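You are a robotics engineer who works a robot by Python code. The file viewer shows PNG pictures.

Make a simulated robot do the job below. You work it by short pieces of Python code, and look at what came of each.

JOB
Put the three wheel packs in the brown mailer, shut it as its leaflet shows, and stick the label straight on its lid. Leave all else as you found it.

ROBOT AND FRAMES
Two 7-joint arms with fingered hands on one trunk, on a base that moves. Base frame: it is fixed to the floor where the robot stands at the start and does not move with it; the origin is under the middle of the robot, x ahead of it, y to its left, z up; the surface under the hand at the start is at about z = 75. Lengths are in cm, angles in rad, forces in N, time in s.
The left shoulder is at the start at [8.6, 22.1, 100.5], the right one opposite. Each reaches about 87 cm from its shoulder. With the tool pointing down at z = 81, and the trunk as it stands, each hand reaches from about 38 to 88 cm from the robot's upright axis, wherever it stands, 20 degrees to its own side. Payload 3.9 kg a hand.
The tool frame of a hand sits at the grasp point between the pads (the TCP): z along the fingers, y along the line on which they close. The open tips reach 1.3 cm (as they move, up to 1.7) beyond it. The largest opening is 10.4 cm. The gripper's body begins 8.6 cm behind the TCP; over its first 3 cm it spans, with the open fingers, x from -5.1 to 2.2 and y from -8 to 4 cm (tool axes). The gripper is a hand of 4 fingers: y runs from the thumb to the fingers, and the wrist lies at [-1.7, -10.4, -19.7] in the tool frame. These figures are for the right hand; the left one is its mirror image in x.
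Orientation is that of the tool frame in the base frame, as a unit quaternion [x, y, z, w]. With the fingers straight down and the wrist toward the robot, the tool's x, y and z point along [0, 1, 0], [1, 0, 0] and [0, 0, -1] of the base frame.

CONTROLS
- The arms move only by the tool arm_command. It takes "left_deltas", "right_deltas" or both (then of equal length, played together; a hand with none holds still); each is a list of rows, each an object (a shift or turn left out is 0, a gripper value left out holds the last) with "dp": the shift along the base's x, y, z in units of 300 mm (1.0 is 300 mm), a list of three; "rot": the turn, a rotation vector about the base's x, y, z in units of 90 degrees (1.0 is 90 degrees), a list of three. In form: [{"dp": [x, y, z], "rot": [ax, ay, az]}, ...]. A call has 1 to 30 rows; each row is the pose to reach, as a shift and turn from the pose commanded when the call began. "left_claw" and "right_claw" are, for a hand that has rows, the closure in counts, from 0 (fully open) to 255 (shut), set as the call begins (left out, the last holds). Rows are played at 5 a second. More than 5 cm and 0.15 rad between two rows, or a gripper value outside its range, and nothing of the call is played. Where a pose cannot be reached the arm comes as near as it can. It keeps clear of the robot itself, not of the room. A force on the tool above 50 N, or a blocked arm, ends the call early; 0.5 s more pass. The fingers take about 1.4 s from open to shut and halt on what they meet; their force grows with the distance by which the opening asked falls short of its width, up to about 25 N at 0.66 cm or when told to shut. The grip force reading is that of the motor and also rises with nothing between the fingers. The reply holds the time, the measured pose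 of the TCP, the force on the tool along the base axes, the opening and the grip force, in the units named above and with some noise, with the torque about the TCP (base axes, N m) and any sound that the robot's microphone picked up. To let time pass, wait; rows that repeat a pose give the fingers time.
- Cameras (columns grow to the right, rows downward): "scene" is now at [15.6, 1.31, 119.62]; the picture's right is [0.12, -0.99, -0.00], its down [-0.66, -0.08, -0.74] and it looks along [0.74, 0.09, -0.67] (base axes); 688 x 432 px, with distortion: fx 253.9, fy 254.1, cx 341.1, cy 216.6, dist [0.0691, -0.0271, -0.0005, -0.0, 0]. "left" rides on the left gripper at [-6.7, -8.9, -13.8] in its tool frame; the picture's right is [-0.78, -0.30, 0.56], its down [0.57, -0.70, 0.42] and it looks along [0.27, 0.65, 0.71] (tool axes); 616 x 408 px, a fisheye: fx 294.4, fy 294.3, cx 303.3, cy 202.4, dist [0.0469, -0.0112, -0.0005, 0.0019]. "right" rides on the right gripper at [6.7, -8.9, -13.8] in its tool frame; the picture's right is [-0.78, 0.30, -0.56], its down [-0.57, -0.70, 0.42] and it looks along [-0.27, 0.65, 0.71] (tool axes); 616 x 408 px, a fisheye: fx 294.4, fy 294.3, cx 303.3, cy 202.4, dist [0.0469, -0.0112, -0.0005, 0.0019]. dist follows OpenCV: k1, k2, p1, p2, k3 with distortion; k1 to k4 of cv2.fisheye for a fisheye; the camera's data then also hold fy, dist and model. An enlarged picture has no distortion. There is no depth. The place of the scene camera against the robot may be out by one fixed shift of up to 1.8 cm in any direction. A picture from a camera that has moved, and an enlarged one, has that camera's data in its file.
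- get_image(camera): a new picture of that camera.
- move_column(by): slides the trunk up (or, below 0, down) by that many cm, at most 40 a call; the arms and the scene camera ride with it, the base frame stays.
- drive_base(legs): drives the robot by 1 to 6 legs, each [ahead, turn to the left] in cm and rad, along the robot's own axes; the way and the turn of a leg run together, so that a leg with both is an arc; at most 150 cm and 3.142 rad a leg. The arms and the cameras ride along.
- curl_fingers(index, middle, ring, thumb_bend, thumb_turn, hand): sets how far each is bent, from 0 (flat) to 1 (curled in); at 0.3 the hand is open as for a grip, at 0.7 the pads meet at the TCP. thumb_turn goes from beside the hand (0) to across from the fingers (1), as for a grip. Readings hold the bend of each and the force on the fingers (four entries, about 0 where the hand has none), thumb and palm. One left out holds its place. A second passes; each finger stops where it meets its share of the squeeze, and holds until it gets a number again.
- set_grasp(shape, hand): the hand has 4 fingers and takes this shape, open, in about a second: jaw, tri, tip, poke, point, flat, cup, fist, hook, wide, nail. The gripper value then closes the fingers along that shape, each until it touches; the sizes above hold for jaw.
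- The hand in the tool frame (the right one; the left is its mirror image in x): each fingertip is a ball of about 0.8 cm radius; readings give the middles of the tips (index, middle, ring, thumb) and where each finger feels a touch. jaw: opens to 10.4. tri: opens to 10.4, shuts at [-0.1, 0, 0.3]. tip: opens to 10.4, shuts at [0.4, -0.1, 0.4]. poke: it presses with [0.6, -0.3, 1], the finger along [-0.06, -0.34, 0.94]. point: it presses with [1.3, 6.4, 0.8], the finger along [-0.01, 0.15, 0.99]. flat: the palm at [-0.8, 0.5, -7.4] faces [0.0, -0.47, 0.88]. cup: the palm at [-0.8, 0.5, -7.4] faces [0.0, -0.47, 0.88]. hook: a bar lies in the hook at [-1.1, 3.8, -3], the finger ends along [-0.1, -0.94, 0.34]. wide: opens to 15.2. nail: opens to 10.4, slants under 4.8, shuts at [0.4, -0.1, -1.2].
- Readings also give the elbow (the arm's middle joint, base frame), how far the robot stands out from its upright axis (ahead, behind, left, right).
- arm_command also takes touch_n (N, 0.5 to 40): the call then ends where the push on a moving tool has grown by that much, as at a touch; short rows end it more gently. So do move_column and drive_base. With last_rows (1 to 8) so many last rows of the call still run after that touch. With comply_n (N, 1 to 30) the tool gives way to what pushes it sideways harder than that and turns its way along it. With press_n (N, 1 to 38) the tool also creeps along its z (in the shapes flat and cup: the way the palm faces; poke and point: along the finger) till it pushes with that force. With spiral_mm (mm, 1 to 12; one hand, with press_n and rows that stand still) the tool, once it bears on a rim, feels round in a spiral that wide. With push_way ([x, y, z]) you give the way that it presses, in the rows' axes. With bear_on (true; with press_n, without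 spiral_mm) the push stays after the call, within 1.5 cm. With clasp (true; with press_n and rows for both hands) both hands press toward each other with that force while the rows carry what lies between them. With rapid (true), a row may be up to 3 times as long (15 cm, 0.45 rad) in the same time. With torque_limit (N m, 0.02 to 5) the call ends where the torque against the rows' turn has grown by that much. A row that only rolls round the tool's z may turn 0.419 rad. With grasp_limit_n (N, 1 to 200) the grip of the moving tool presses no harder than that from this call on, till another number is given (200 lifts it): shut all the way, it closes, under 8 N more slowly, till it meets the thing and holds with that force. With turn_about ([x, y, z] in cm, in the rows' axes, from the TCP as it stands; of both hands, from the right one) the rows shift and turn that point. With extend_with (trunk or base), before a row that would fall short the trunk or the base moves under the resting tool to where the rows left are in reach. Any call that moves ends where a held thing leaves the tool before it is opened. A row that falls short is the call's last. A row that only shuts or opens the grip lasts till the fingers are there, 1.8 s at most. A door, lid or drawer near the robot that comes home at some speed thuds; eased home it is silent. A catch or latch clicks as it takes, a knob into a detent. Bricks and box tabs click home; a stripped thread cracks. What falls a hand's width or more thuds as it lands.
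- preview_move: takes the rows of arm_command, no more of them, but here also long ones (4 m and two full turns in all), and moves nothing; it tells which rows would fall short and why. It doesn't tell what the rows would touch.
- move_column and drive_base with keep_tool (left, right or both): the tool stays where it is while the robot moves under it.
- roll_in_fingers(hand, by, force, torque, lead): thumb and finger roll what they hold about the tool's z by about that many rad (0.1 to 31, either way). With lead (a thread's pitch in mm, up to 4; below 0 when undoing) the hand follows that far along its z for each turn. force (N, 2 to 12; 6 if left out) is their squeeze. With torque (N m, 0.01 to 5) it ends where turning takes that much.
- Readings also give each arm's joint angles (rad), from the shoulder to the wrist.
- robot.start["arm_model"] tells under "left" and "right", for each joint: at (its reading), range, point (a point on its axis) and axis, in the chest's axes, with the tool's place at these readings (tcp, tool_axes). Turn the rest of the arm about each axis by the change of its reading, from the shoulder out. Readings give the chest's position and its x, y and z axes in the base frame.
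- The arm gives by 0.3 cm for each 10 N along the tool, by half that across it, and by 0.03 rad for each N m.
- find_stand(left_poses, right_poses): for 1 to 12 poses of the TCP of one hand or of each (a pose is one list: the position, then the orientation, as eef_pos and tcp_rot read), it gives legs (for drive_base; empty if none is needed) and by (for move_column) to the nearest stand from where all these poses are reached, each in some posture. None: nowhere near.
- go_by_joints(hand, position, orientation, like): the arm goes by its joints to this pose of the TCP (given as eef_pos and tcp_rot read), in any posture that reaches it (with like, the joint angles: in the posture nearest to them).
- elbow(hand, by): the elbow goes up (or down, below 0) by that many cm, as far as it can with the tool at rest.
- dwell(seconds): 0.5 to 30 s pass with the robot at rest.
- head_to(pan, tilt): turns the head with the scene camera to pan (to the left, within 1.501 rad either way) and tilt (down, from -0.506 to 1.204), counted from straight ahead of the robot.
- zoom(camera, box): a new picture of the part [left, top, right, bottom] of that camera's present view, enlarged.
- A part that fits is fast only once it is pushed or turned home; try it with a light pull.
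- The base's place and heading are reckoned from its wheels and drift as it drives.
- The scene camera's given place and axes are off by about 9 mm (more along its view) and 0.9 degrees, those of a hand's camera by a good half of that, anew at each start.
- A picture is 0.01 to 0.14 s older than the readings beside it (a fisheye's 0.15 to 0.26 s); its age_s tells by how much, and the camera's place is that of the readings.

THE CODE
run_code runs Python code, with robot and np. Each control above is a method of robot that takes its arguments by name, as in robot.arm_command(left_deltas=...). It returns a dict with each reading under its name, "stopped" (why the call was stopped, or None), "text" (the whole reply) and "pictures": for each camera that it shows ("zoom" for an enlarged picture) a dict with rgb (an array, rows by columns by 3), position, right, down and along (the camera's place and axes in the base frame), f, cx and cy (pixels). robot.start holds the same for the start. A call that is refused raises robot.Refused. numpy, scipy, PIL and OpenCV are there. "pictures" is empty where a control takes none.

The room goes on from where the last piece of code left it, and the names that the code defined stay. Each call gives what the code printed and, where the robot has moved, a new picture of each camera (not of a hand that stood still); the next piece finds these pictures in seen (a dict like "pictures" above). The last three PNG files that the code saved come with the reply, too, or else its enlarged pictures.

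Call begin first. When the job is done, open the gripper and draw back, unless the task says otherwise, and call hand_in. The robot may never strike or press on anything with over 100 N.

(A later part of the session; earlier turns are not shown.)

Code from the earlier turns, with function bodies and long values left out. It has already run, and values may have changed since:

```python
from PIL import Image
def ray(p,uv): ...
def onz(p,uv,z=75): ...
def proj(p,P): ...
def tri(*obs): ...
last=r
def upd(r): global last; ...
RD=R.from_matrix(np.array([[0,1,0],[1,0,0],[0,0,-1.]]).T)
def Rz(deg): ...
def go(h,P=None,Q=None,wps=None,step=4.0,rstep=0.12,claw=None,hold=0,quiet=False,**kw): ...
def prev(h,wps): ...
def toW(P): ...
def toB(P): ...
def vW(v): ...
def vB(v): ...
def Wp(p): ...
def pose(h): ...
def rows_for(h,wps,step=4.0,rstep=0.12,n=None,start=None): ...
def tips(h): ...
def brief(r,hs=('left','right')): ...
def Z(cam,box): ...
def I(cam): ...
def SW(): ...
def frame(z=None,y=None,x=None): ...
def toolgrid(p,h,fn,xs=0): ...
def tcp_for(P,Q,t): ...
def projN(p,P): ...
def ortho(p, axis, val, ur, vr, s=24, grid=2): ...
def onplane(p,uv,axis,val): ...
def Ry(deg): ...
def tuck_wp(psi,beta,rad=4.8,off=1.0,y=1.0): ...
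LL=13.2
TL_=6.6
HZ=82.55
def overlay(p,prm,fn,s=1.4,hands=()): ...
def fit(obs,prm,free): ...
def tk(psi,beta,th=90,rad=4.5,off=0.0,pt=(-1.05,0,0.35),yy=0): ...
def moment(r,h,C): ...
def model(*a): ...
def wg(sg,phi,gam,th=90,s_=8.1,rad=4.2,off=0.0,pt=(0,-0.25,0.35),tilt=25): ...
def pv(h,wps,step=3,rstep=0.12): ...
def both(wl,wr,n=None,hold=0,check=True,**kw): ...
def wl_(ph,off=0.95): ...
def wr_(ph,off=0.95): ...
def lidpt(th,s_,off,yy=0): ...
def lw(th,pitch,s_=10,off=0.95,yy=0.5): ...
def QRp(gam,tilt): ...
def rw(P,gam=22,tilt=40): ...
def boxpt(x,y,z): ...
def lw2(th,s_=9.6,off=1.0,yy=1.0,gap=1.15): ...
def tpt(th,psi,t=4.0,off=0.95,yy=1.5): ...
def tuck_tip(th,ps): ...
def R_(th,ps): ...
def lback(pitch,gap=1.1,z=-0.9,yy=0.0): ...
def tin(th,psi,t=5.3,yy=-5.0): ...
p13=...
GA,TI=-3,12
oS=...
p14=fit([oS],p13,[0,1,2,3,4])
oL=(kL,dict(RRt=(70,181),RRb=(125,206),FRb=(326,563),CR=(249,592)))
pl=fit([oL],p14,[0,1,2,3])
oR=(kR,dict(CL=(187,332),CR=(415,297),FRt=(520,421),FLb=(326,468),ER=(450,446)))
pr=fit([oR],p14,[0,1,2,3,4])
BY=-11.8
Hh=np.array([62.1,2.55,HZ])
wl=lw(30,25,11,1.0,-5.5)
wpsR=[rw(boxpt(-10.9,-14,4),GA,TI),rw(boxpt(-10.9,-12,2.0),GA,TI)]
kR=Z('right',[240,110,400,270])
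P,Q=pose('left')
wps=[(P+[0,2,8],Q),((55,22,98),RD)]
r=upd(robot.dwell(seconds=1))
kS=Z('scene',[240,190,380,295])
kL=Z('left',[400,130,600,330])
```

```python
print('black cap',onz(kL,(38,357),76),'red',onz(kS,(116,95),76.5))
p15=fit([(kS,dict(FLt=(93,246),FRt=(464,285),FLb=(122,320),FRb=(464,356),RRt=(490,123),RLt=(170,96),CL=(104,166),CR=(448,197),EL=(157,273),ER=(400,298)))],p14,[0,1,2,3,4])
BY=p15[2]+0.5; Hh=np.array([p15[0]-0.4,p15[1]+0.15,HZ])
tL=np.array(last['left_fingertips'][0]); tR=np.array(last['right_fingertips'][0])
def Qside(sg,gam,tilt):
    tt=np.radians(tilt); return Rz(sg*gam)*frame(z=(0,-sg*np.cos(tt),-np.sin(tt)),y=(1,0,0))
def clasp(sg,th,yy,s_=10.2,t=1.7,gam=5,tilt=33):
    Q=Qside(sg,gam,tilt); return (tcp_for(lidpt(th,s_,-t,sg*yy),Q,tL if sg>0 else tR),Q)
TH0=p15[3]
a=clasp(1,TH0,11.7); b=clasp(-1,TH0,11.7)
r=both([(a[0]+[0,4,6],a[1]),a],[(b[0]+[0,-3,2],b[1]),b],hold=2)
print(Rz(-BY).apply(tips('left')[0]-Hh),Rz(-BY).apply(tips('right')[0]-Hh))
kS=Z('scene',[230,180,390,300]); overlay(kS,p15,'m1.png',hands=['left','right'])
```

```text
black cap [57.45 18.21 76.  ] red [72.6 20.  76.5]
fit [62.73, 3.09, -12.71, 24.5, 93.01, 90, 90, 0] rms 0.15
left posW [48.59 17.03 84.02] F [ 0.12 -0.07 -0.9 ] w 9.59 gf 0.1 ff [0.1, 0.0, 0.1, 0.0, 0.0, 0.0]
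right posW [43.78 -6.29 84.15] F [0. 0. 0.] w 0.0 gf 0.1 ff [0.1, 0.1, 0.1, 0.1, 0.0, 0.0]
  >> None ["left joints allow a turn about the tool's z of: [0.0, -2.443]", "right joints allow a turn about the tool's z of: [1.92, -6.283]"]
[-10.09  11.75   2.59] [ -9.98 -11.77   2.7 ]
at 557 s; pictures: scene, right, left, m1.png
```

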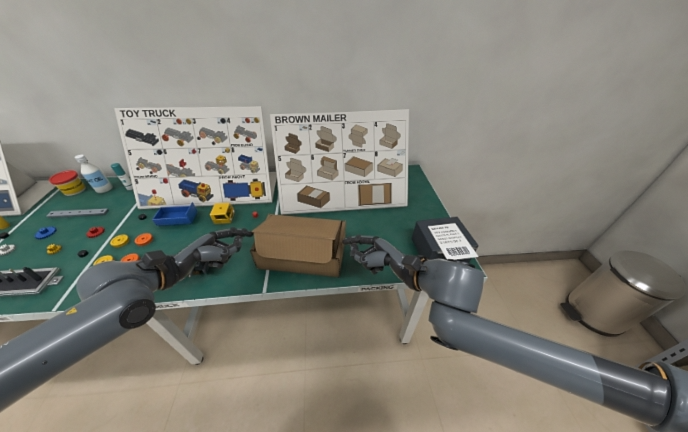

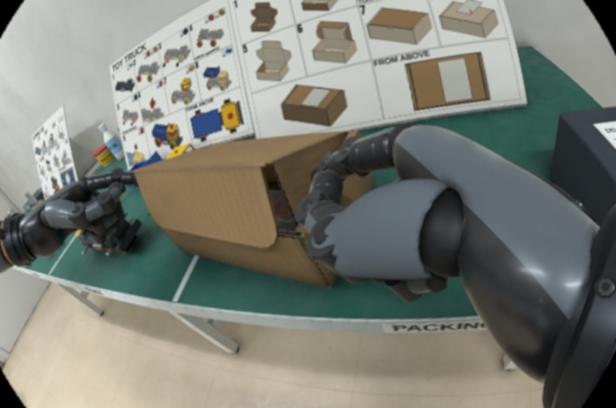

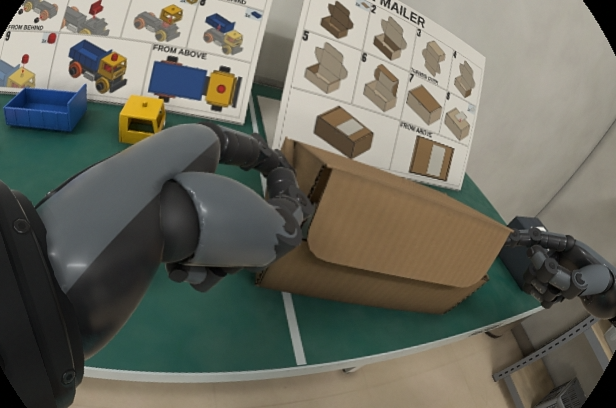

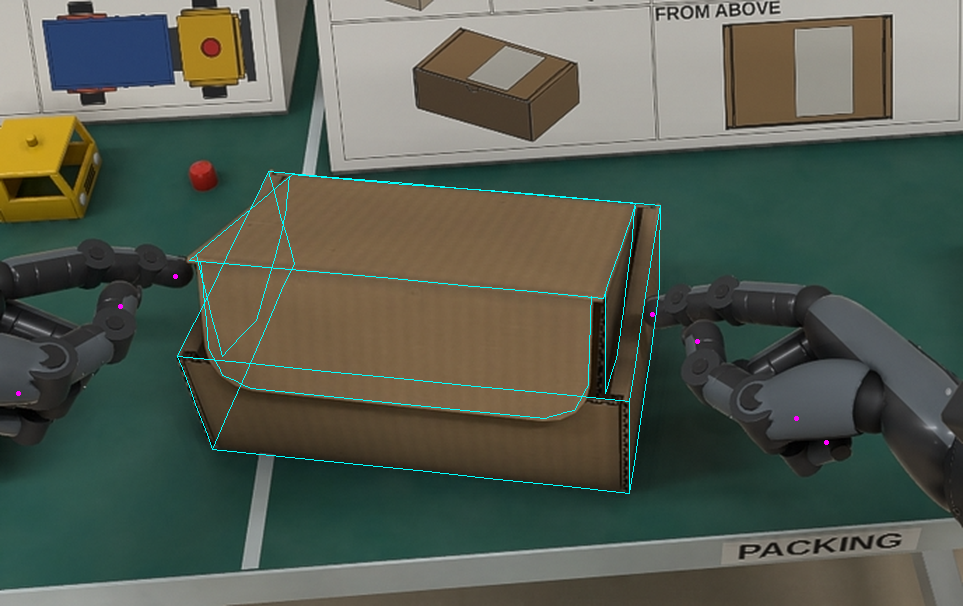

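```python
for yy in (10.2,9.8):
    r=both([(*clasp(1,TH0,yy),4)],[(*clasp(-1,TH0,yy),4)],hold=2)
    print(Rz(-BY).apply(tips('left')[0]-Hh),Rz(-BY).apply(tips('right')[0]-Hh))
    if min(r['left_finger forces'][0],r['right_finger forces'][0])>2: break
YY=yy
```

```text
left posW [48.57 15.65 83.96] F [0.81 0.77 0.9 ] w 9.59 gf 0.1 ff [1.4, 0.0, 0.0, 0.0, 0.0, 0.1]
right posW [44.06 -4.85 84.1 ] F [-0.75 -0.96 -0.2 ] w 0.0 gf 0.2 ff [1.2, 0.0, 0.0, 0.0, 0.0, 0.0]
  >> None ["left joints allow a turn about the tool's z of: [0.175, -2.443]", "right joints allow a turn about the tool's z of: [2.094, -6.283]"]
[-9.83 10.41  2.53] [-10.   -10.36   2.68]
left posW [48.29 15.16 84.34] F [1.88 3.09 0.9 ] w 0.0 gf 0.0 ff [3.0, 0.1, 0.0, 0.1, 0.0, 0.0]
right posW [44.2  -4.49 84.24] F [-0.17 -2.87 -0.8 ] w 9.63 gf 0.0 ff [2.9, 0.0, 0.1, 0.0, 0.1, 0.0]
  >> None ["left joints allow a turn about the tool's z of: [0.175, -2.443]", "right joints allow a turn about the tool's z of: [2.094, -6.283]"]
[-9.92  9.98  2.85] [-10.01  -9.87   2.78]
at 560 s; pictures: scene, right, left
```

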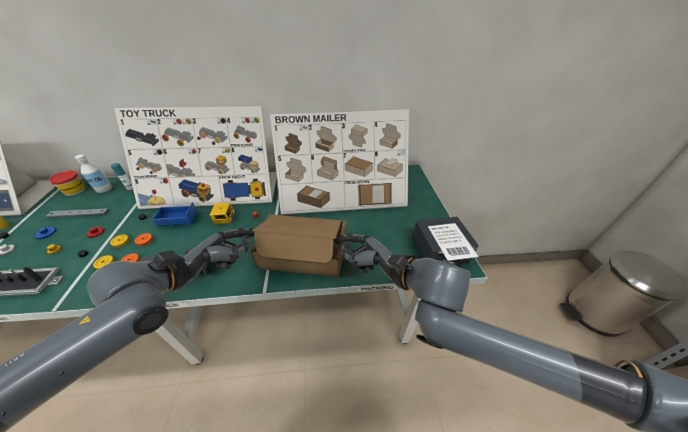

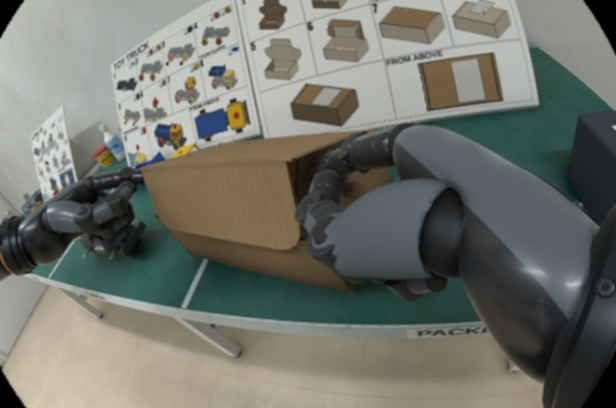

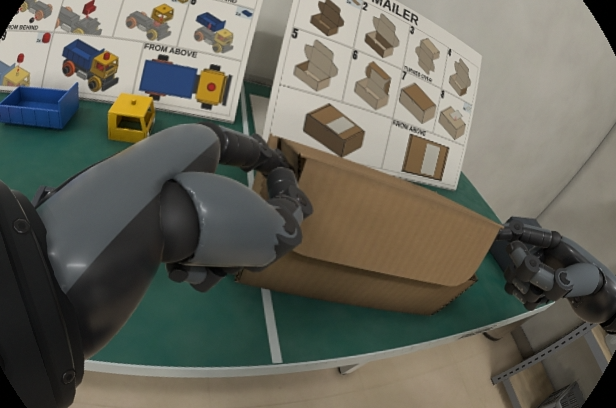

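```python
import inspect
print(Hh,BY,YY,TH0,p15)
r=robot.get_image(camera='scene')
from PIL import Image
Image.fromarray(r['pictures']['scene']['rgb']).save('s.png')
z=robot.zoom(camera='scene',box=[240,190,380,295])
Image.fromarray(z['pictures']['zoom']['rgb']).save('z.png')
```

```text
[62.33  3.24 82.55] -12.21 9.8 24.5 [62.73, 3.09, -12.71, 24.5, 93.01, 90, 90, 0]
at 560 s; pictures: s.png, z.png
```

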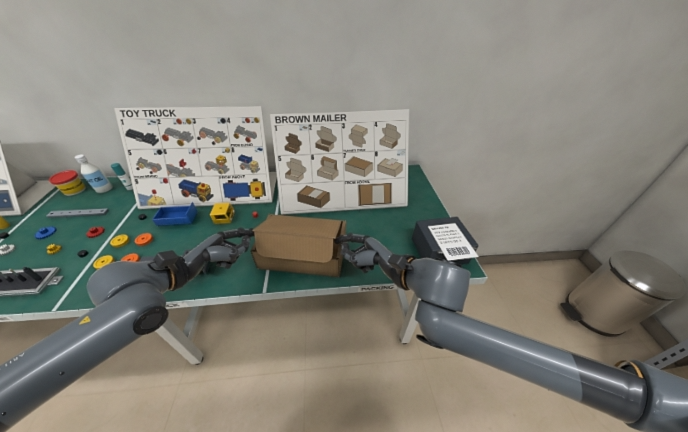

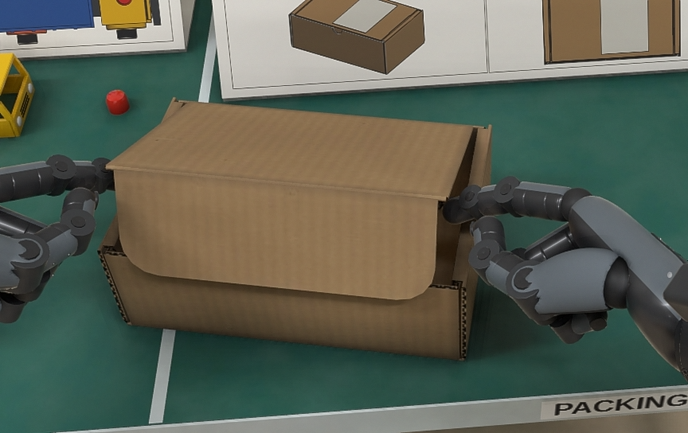

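```python
for i,b in enumerate([[272,112,345,160],[340,112,413,160],[272,150,345,190]]):
    z=robot.zoom(camera='scene',box=b)
    Image.fromarray(z['pictures']['zoom']['rgb']).save(f'z{i}.png')
```

```text
at 560 s; pictures: z0.png, z1.png, z2.png
```

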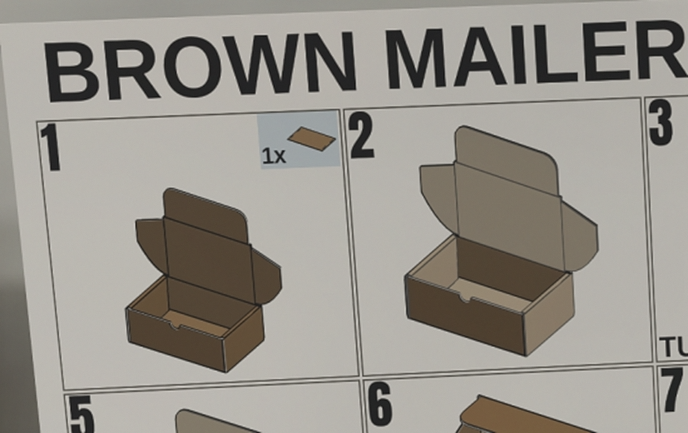

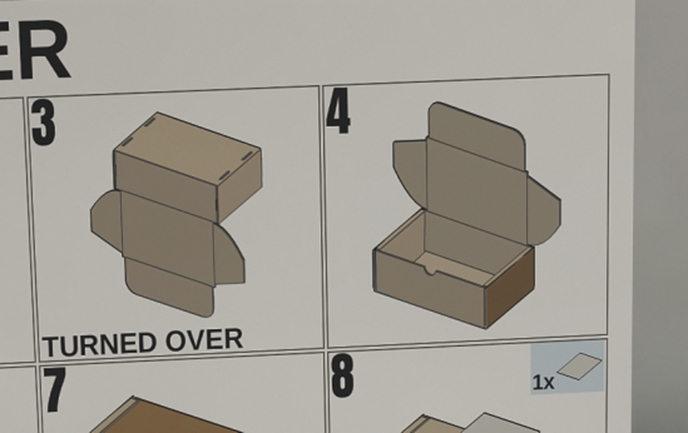

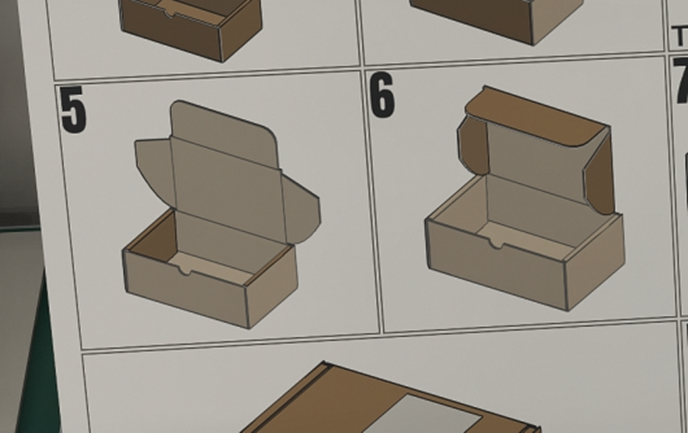

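```python
for i,b in enumerate([[340,145,413,190],[270,105,415,215]]):
    z=robot.zoom(camera='scene',box=b)
    Image.fromarray(z['pictures']['zoom']['rgb']).save(f'y{i}.png')
```

```text
at 560 s; pictures: y0.png, y1.png
```

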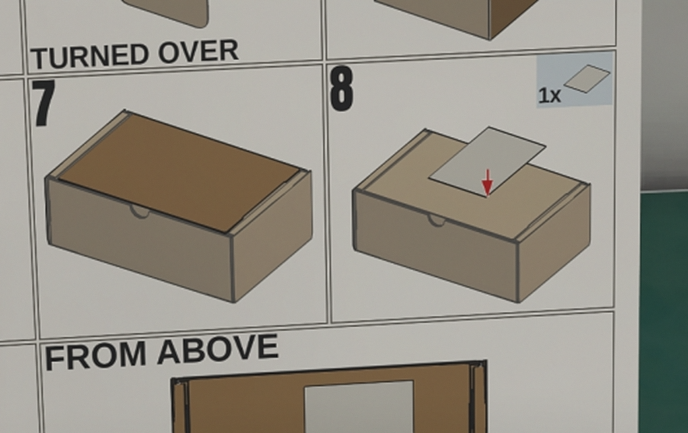

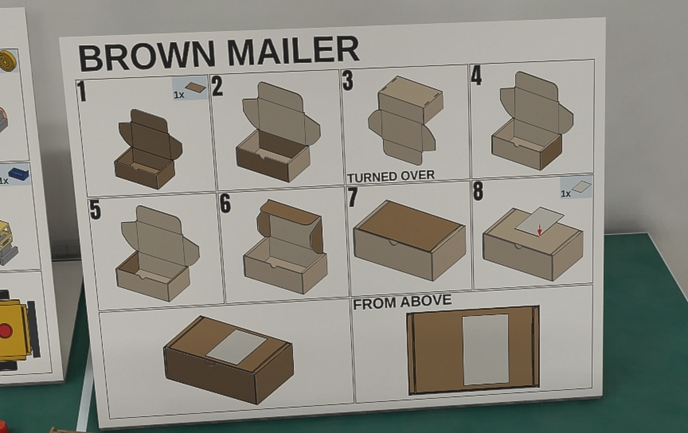

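```python
H0=Hh.copy(); B0=BY
H1=np.array([62.0,1.0,82.55]); B1=0.0
wl=[];wr=[]
for k in range(1,7):
    Hh=H0+(H1-H0)*k/6; BY=B0+(B1-B0)*k/6
    wl.append((*clasp(1,TH0,YY),2)); wr.append((*clasp(-1,TH0,YY),2))
print(wl[-1][0],wr[-1][0])
r=both(wl,wr,hold=2)
p=Z('scene',[240,190,380,295]); overlay(p,[62.4,0.8,-0.5,24.5,93,90,90,0],'m1.png',hands=['left','right'])
```

```text
[45.66 10.95 84.11] [45.71 -8.91 84.1 ]
left posW [45.52 10.68 83.98] F [-0.02  0.41 -0.2 ] w 0.0 gf 0.0 ff [1.1, 0.0, 0.0, 0.1, 0.0, 0.1]
right posW [45.81 -8.81 84.02] F [-0.05 -0.85  0.  ] w 9.63 gf 0.1 ff [1.0, 0.0, 0.0, 0.0, 0.0, 0.1]
  >> None ["left joints allow a turn about the tool's z of: [6.283, -2.094]", "right joints allow a turn about the tool's z of: [2.967, -6.283]"]
at 564 s; pictures: scene, right, left, m1.png
```

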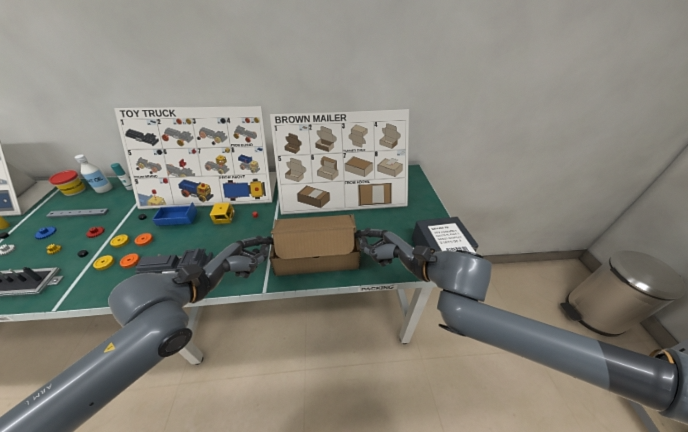

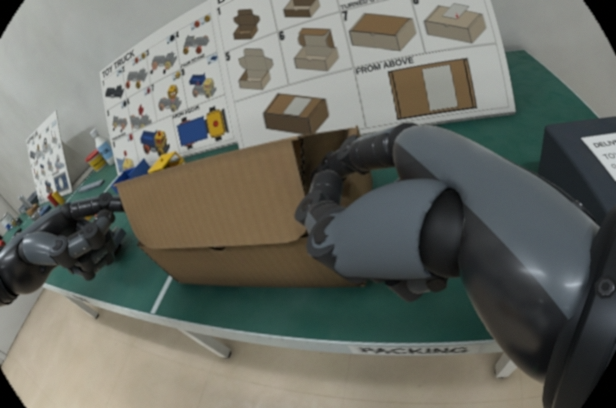

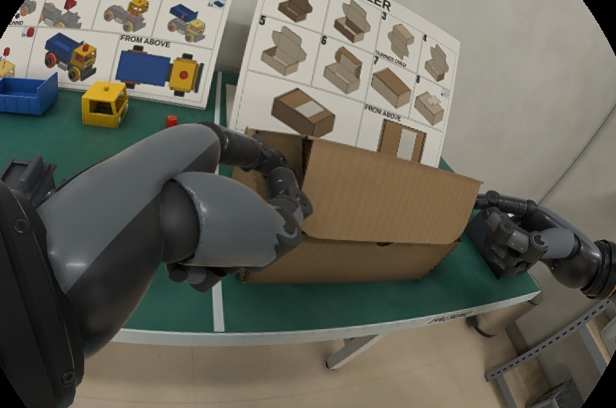

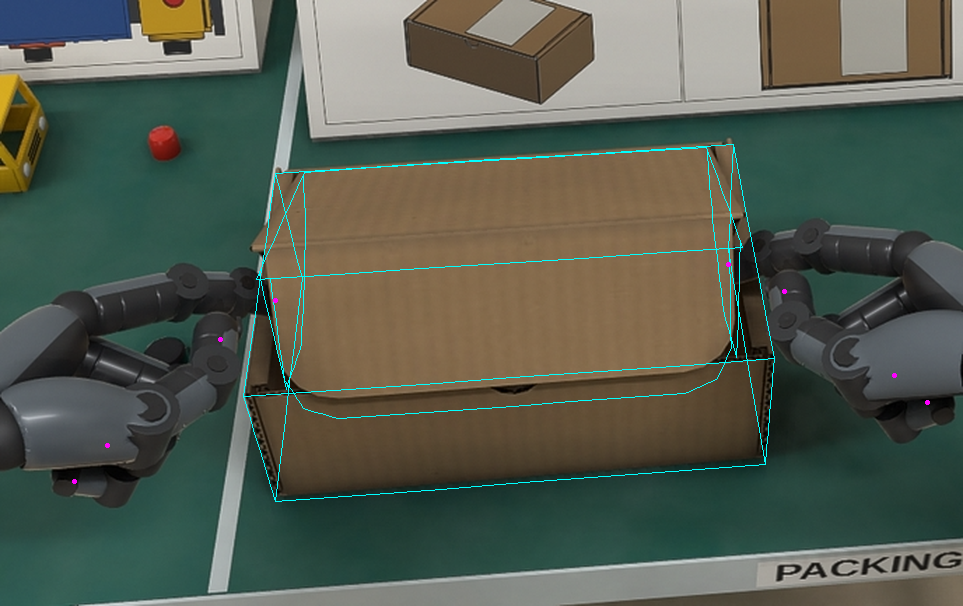

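```python
s=1.4
obs={'FLt':(245/s,396/s),'FRt':(773/s,358/s),'FLb':(277/s,500/s),'FRb':(765/s,464/s),'CL':(251/s,247/s),'CR':(744/s,216/s)}
p16=fit([(p,obs)],[62.4,0.8,-0.5,30,93,90,90,0],[0,1,2,3])
overlay(p,p16,'m1.png',hands=['left','right'])
print(tips('left')[0],tips('right')[0])
```

```text
fit [62.45, 0.77, -0.61, 30.25, 93, 90, 90, 0] rms 0.05
[51.9  10.52 85.15] [52.08 -8.59 85.11]
at 564 s; pictures: m1.png
```

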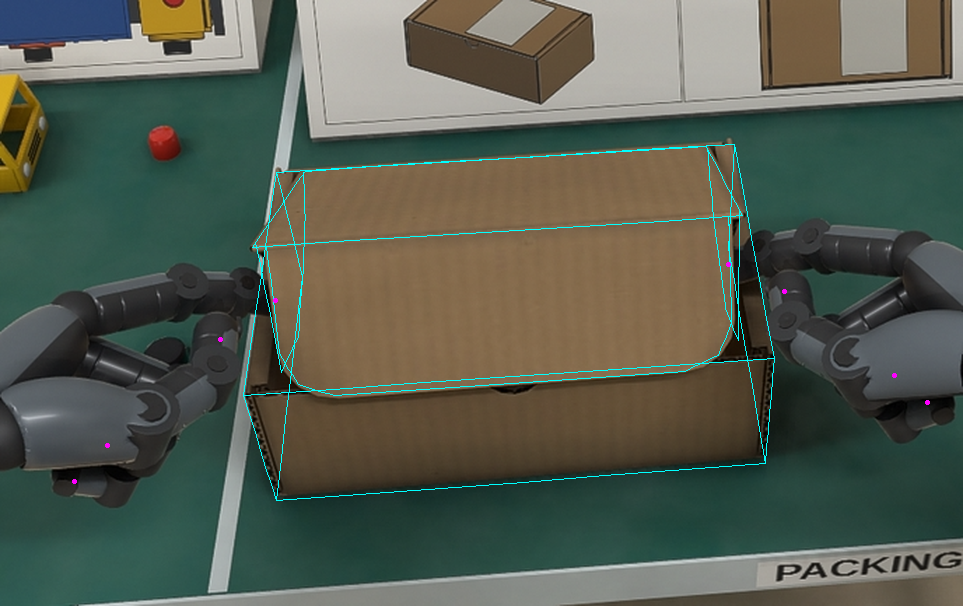

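```python
Hh=np.array([62.05,0.97,82.55]); BY=0.0
ths=[30,36,42,48,54,60]
wl=[(*clasp(1,th,9.85,t=1.7),2) for th in ths]; wr=[(*clasp(-1,th,9.85,t=1.7),2) for th in ths]
r=both(wl,wr,hold=2)
p=Z('scene',[230,165,390,290]); overlay(p,[62.45,0.77,-0.6,62,93,95,95,0],'m1.png',hands=['left','right'])
```

```text
left posW [49.01 10.99 89.41] F [-0.37  0.52  0.6 ] w 9.6 gf 0.1 ff [0.9, 0.0, 0.0, 0.0, 0.0, 0.0]
right posW [49.04 -8.94 89.43] F [ 0.36 -0.83 -0.9 ] w 9.63 gf 0.1 ff [0.7, 0.0, 0.0, 0.1, 0.1, 0.0]
  >> None ["left joints allow a turn about the tool's z of: [0.349, -2.094]", "right joints allow a turn about the tool's z of: [2.793, -6.109]"]
at 567 s; pictures: scene, right, left, m1.png
```

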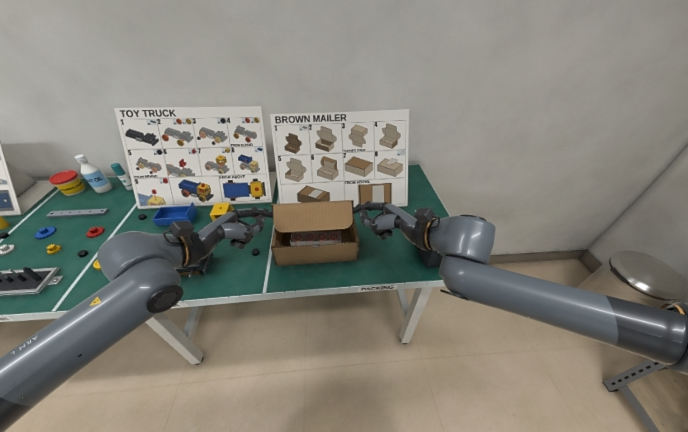

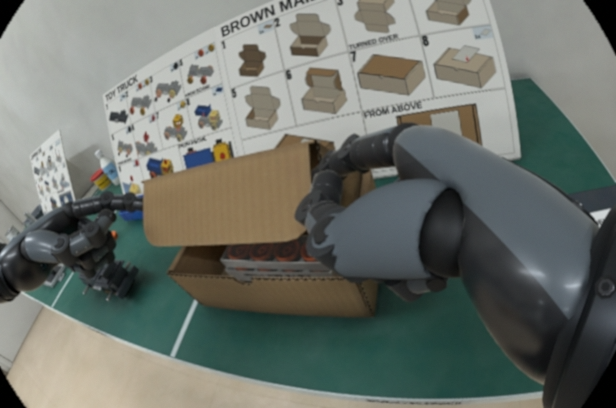

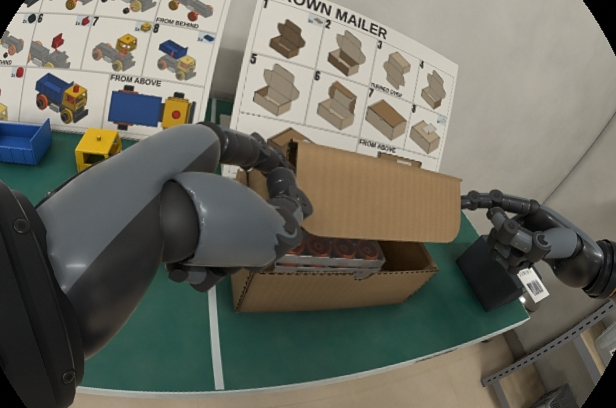

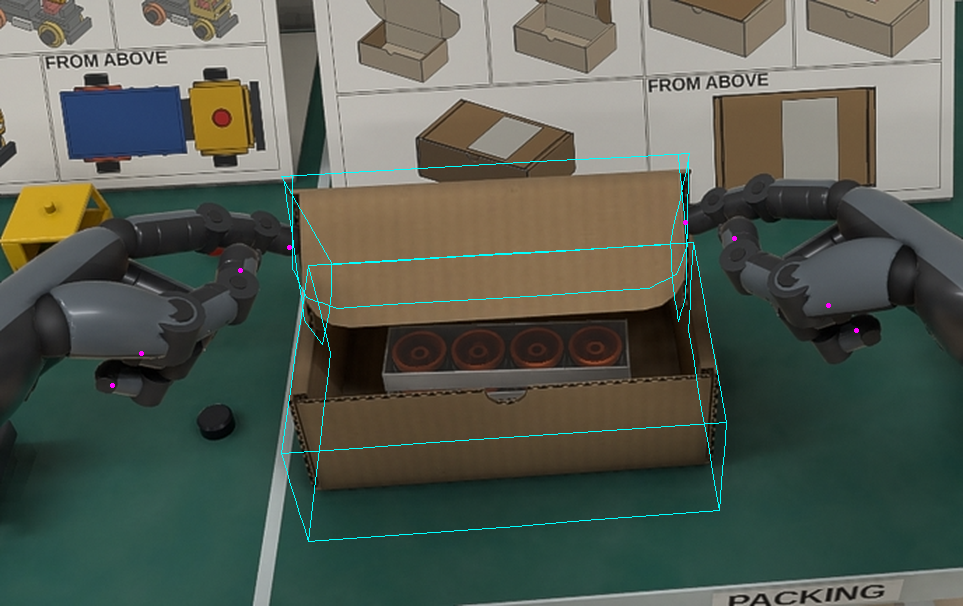

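```python
obs={'FLt':(290/s,398/s),'FRt':(717/s,370/s),'FLb':(316/s,490/s),'FRb':(712/s,463/s),'CL':(292/s,192/s),'CR':(690/s,170/s)}
p17=fit([(p,obs)],[65,0.8,-0.5,45,93,95,95,0],[0,1,2,3])
overlay(p,p17,'m1.png',hands=['left','right'])
print(tips('left')[0],tips('right')[0])
```

```text
fit [65.87, 0.61, -0.87, 48.62, 93, 95, 95, 0] rms 0.09
[55.4  10.78 90.52] [55.31 -8.72 90.5 ]
at 567 s; pictures: m1.png
```

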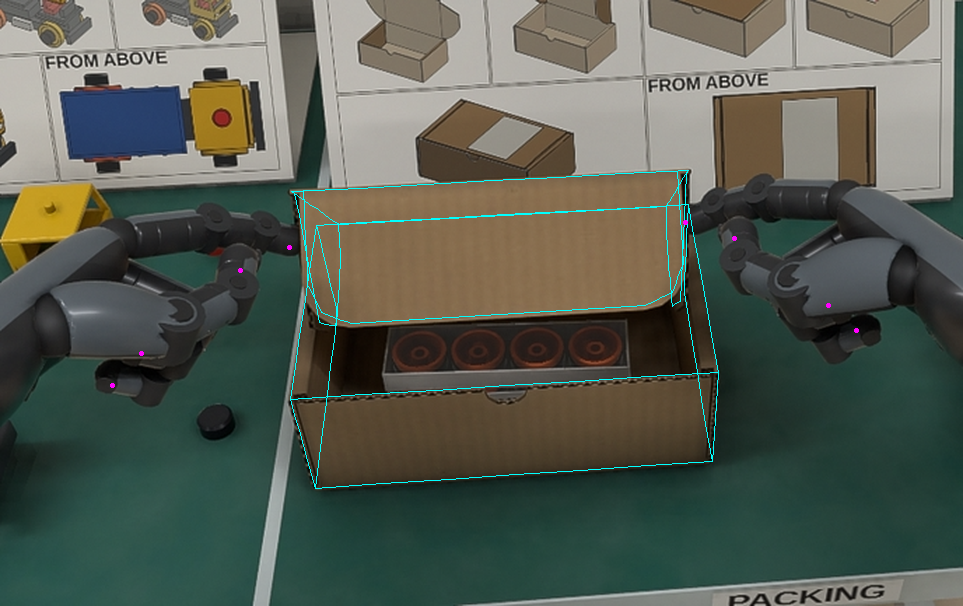

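```python
print(tR,tL)
PL,QL=clasp(1,60,9.85); PR,QR=clasp(-1,60,9.85)
d=np.array([-4.2,0.15,0])
r=both([(PL+d,QL,8)],[(PR+d,QR,8)],hold=2)
p=Z('scene',[230,165,390,290]); overlay(p,[62.0,0.77,-0.6,48,93,95,95,0],'m1.png',hands=['left','right'])
for h in ('left','right'): print(h,np.round(tips(h),1))
```

```text
[ 1.31  6.27 -0.06] [-1.33  6.32 -0.02]
left posW [45.06 11.21 89.38] F [-0.54  1.09 -0.3 ] w 9.6 gf 0.1 ff [0.6, 0.0, 0.0, 0.0, 0.0, 0.1]
right posW [45.14 -8.99 89.31] F [ 0.06 -0.19 -0.8 ] w 0.01 gf 0.1 ff [0.7, 0.0, 0.1, 0.0, 0.0, 0.1]
  >> None ["left joints allow a turn about the tool's z of: [0.349, -2.094]", "right joints allow a turn about the tool's z of: [2.793, -6.283]"]
left [[51.3 11.1 90.5]
 [43.9 16.4 91.5]
 [43.4 17.9 90.2]
 [47.9 12.5 92.4]]
right [[ 51.4  -8.8  90.4]
 [ 44.  -14.3  91.4]
 [ 43.5 -15.6  90.1]
 [ 48.  -10.6  92.3]]
at 569 s; pictures: scene, right, left, m1.png
```

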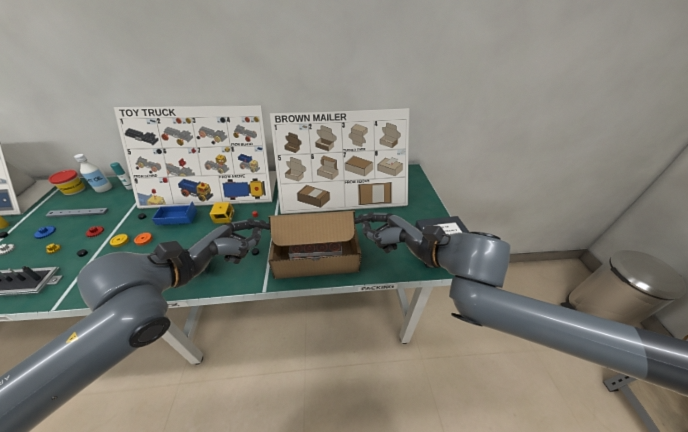

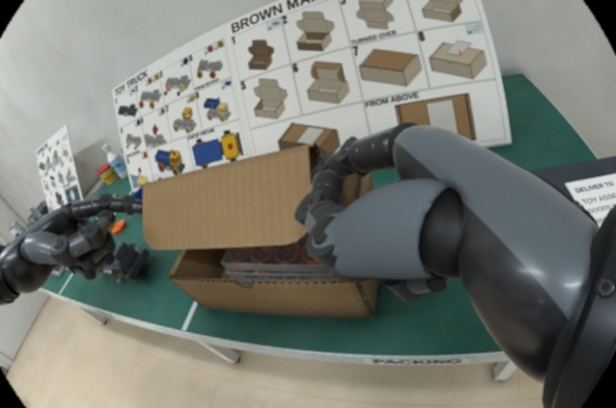

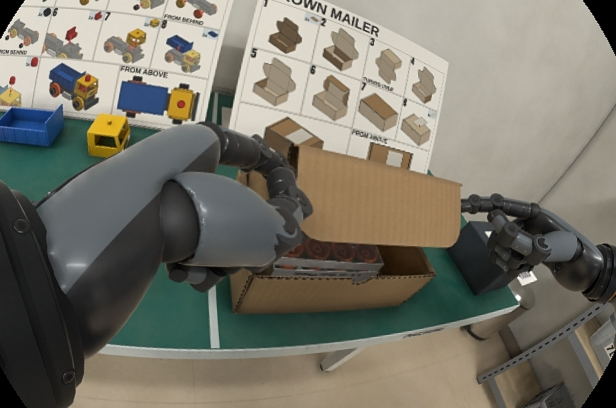

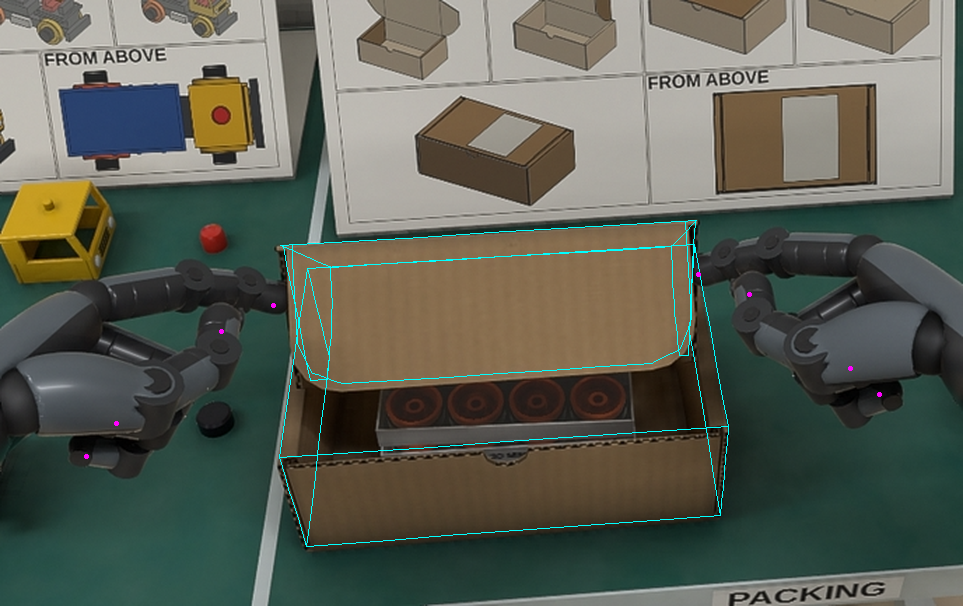

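```python
PL,QL=pose('left'); PR,QR=pose('right')
r=both([(PL+[0,2,0],QL,4),(PL+[-1,5,0],QL,2)],[(PR+[0,-2,0],QR,4),(PR+[-1,-5,0],QR,2)],hold=3)
p=Z('scene',[230,165,390,290]); overlay(p,[61.9,0.75,-0.6,36,93,95,95,0],'m1.png',hands=['left','right'])
```

```text
left posW [44.12 16.2  89.49] F [ 0.99  0.51 -0.4 ] w 0.01 gf 0.0 ff [0.0, 0.2, 0.0, 0.0, 0.0, 0.0]
right posW [ 43.93 -13.82  89.4 ] F [-0.42 -0.34  0.2 ] w 9.62 gf 0.0 ff [0.0, 0.0, 0.0, 0.0, 0.1, 0.1]
  >> None ["left joints allow a turn about the tool's z of: [0.175, -2.269]", "right joints allow a turn about the tool's z of: [2.793, -6.109]"]
at 571 s; pictures: scene, right, left, m1.png
```

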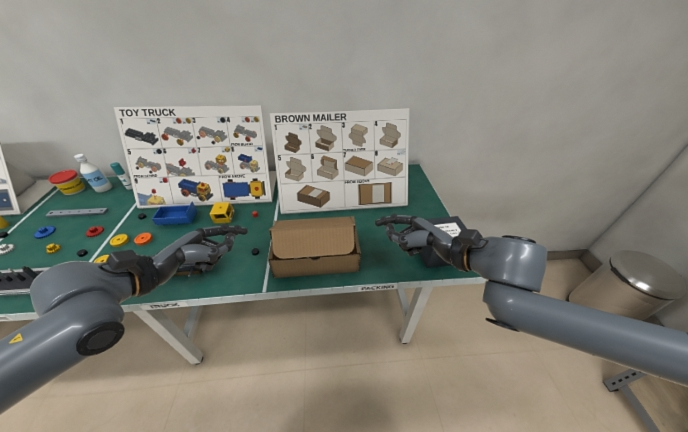

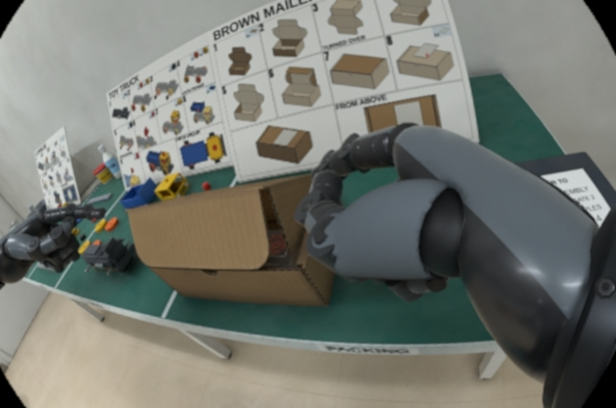

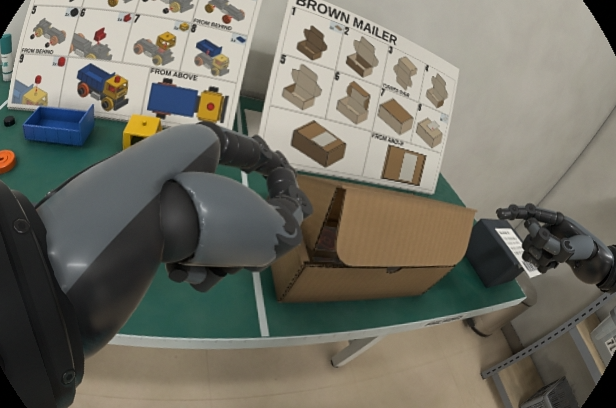

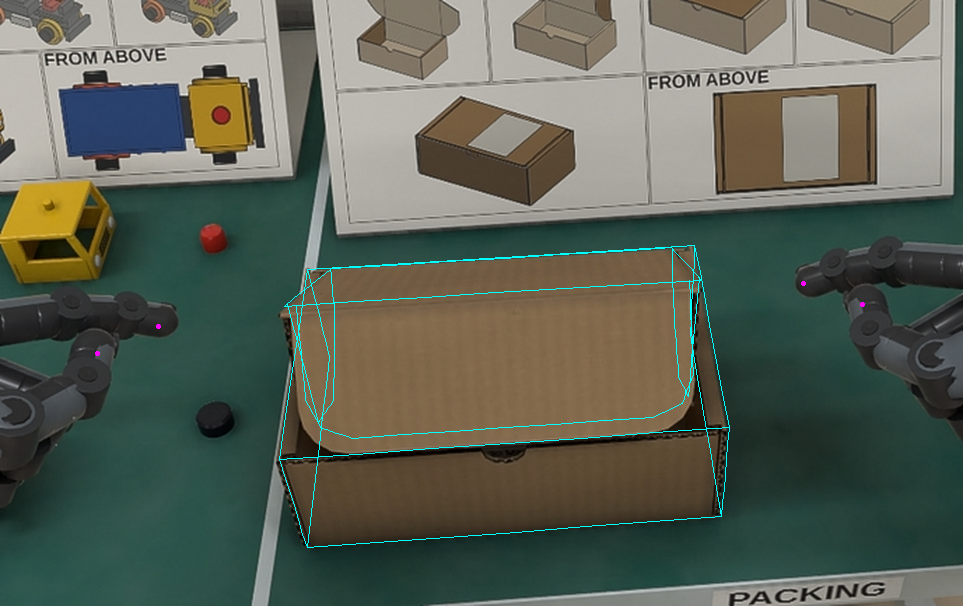

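```python
obs={'FLt':(279/s,459/s),'FRt':(728/s,428/s),'FLb':(307/s,547/s),'FRb':(721/s,516/s),'CL':(282/s,314/s),'CR':(700/s,287/s)}
p18=fit([(p,obs)],[61.9,0.75,-0.6,34,93,95,95,0],[0,1,2,3])
overlay(p,p18,'m1.png',hands=['left','right'])
Hh=np.array([p18[0]-0.4,p18[1]+0.2,82.55]); BY=p18[2]+0.6
for th in (p18[3],40,50,60,75,90,105): print(th,tuck_tip(th,93))
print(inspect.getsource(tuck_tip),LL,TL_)
```

```text
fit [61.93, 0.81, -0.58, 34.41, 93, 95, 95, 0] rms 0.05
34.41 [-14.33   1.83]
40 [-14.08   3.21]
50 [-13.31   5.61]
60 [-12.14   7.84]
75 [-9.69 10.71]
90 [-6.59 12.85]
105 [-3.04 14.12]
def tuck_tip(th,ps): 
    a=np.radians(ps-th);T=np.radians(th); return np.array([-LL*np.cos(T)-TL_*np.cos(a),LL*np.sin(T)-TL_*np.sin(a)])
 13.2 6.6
at 571 s; pictures: m1.png
```

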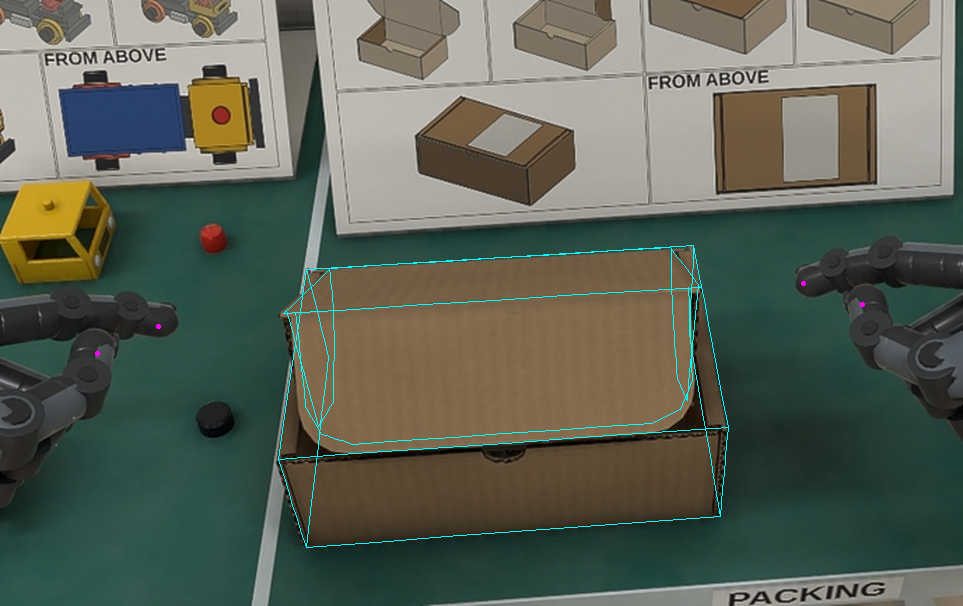

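```python
def rtip(x,z,yy=0,gam=35,tilt=8): return rw(boxpt(x,yy,z),gam,tilt)
def lt(P,gam,tilt):
    Q=Qside(1,gam+BY,tilt); return (tcp_for(P,Q,tL),Q)
PR,QR=pose('right')
w=[(PR+[-5,0,0],QR),rtip(-18,4,-6),rtip(-16.0,0.5,-0.5)]
if pv('right',w): r=go('right',wps=w,step=3,hold=2)
p=Z('scene',[260,215,380,290]); overlay(p,p18,'m1.png',hands=['left','right']); print(tips('right')[0]-Hh)
```

```text
11 right hand would fall short: row 11 (row 11: joint 7 at its end (1 is at the shoulder); short by 2.0 cm and 0.0 rad; another posture of the arm reaches the last pose; with extend_with the robot looks for a place from which the rows are in reach)
[-11.3  -14.65   7.93]
at 571 s; pictures: scene, m1.png
```

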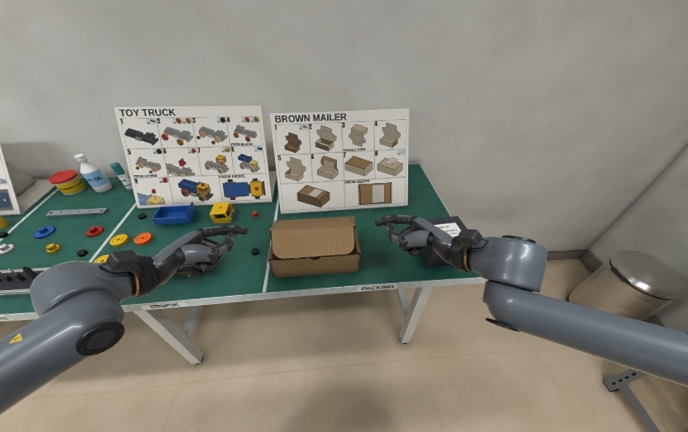

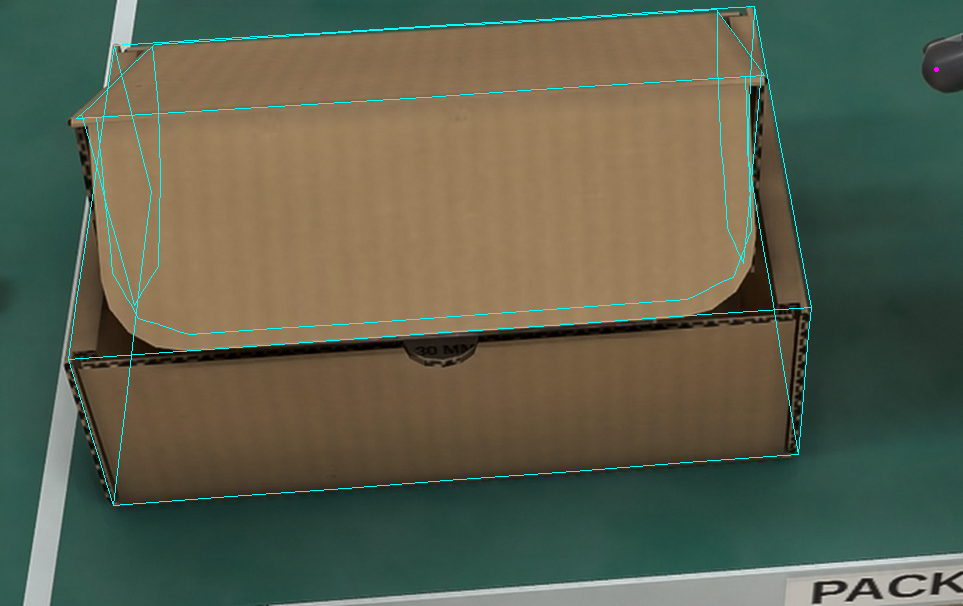

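```python
print(last['right_joint_angles'] if 'right_joint_angles' in last else [k for k in last.keys()])
for gam,tilt in [(35,14),(35,20),(45,8),(45,14),(55,10),(25,14)]:
    w=[(PR+[-5,0,0],QR),rtip(-18,4,-6,gam,tilt),rtip(-16.0,0.5,-0.5,gam,tilt),rtip(-13.4,0.5,0,gam,tilt),rtip(-12,4,-1,gam,tilt),rtip(-8.5,9.6,-1,gam,tilt),rtip(-2,13,-1,gam,tilt)]
    print(gam,tilt,end=' '); pv('right',w)
```

```text
['stopped', 'text', 't', 'left_eef_pos', 'left_tcp_rot', 'left_wrist_force', 'left_mean force', 'left_wrist_torque', 'left_gripper_width', 'left_gripper_force', 'left_shape', 'left_bend', 'left_finger forces', 'left_fingertips', 'left_joint angles', 'left_elbow', 'right_eef_pos', 'right_tcp_rot', 'right_wrist_force', 'right_mean force', 'right_wrist_torque', 'right_gripper_width', 'right_gripper_force', 'right_shape', 'right_bend', 'right_finger forces', 'right_fingertips', 'right_joint angles', 'right_elbow', "left joints allow a turn about the tool's z of", "right joints allow a turn about the tool's z of", 'trunk travel left (down, up)', 'robot x, y, heading', 'stands out', 'chest position', 'chest axes', 'head pan, tilt', 'pictures']
35 14 20 every row is in reach
35 20 19 every row is in reach
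45 8 21 right hand would fall short: row 11, 12, 13 (row 11: joint 7 at its end (1 is at the shoulder); short by 0.4 cm and 0.0 rad; another posture of the arm reaches the last pose; with extend_with the robot looks for a place from which the rows are in reach)
45 14 21 every row is in reach
55 10 22 every row is in reach
25 14 19 every row is in reach
at 571 s; pictures: scene
```

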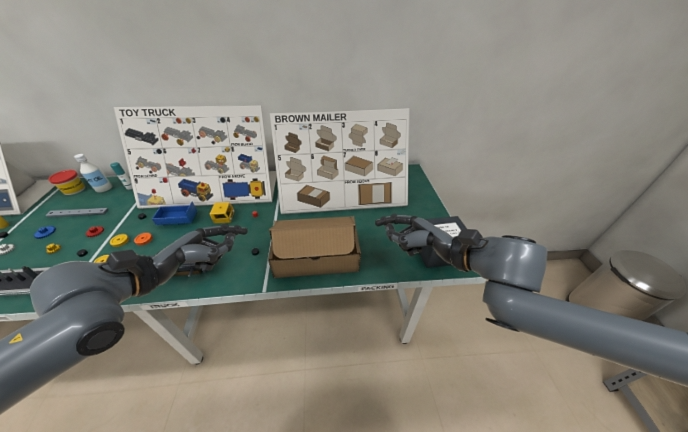

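```python
def rtip(x,z,yy=0,gam=40,tilt=14): return rw(boxpt(x,yy,z),gam,tilt)
w=[(PR+[-5,0,0],QR),rtip(-18,4,-6),rtip(-15.5,0.4,-0.3)]
if pv('right',w): r=go('right',wps=w,step=3,hold=2)
p=Z('scene',[260,215,380,290]); overlay(p,p18,'m1.png',hands=['left','right']); print(tips('right')[0]-Hh)
```

```text
11 every row is in reach
right posW [41.03  4.57 81.5 ] F [-0.72  0.3  -1.  ] w 9.62 gf 0.0 ff [0.1, 0.0, 0.1, 0.1, 0.1, 0.1]
  >> None ["right joints allow a turn about the tool's z of: [0.873, -0.349]"]
[-15.48  -0.21   0.18]
at 575 s; pictures: scene, right, m1.png
```

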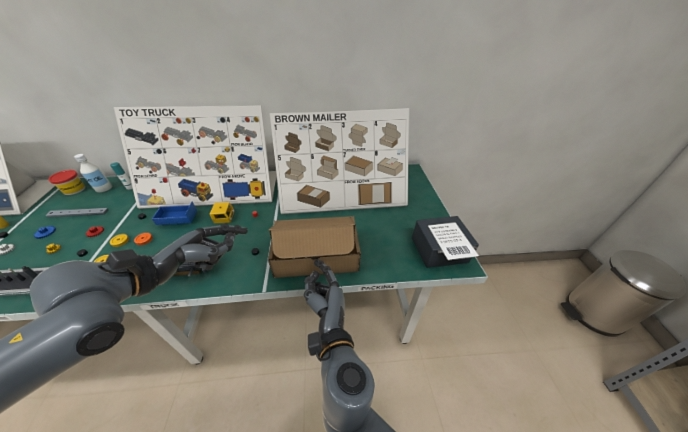

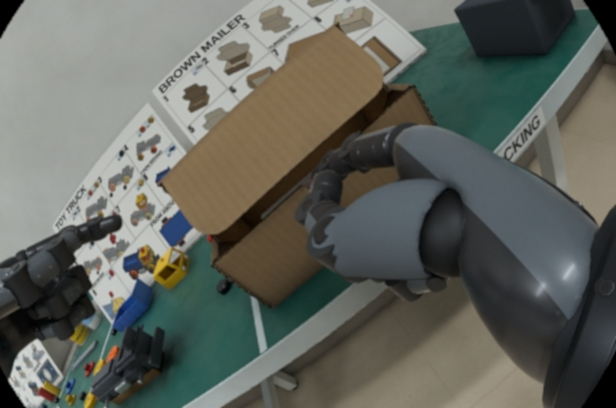

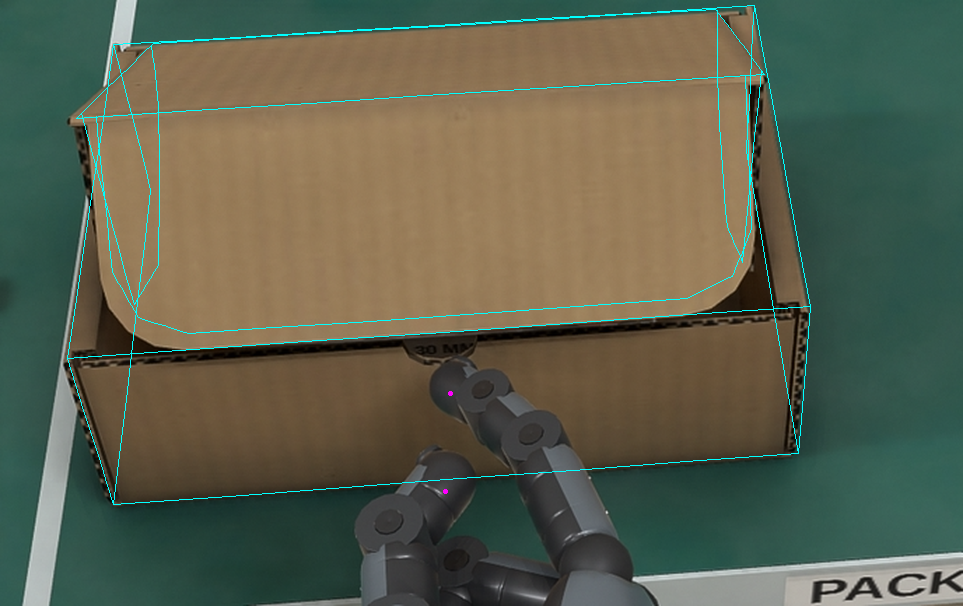

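```python
w=[(*rtip(-13.45,0.55,0.1),4),(*rtip(-13.2,1.6,0.1),2),(*rtip(-12.6,2.8,0),2),(*rtip(-12.0,4.2,-0.3),3)]
if pv('right',w): r=go('right',wps=w,hold=2)
p=Z('scene',[230,165,390,290]); q=list(p18); q[3]=48; q[4]=96; overlay(p,q,'m1.png',hands=['left','right']); print(tips('right')[0]-Hh)
```

```text
11 every row is in reach
right posW [44.6   4.57 85.57] F [-0.42  1.02  0.5 ] w 9.62 gf 0.0 ff [0.5, 0.0, 0.0, 0.0, 0.0, 0.1]
  >> None ["right joints allow a turn about the tool's z of: [0.698, -5.061]"]
[-11.9   -0.21   4.24]
at 577 s; pictures: scene, right, m1.png
```

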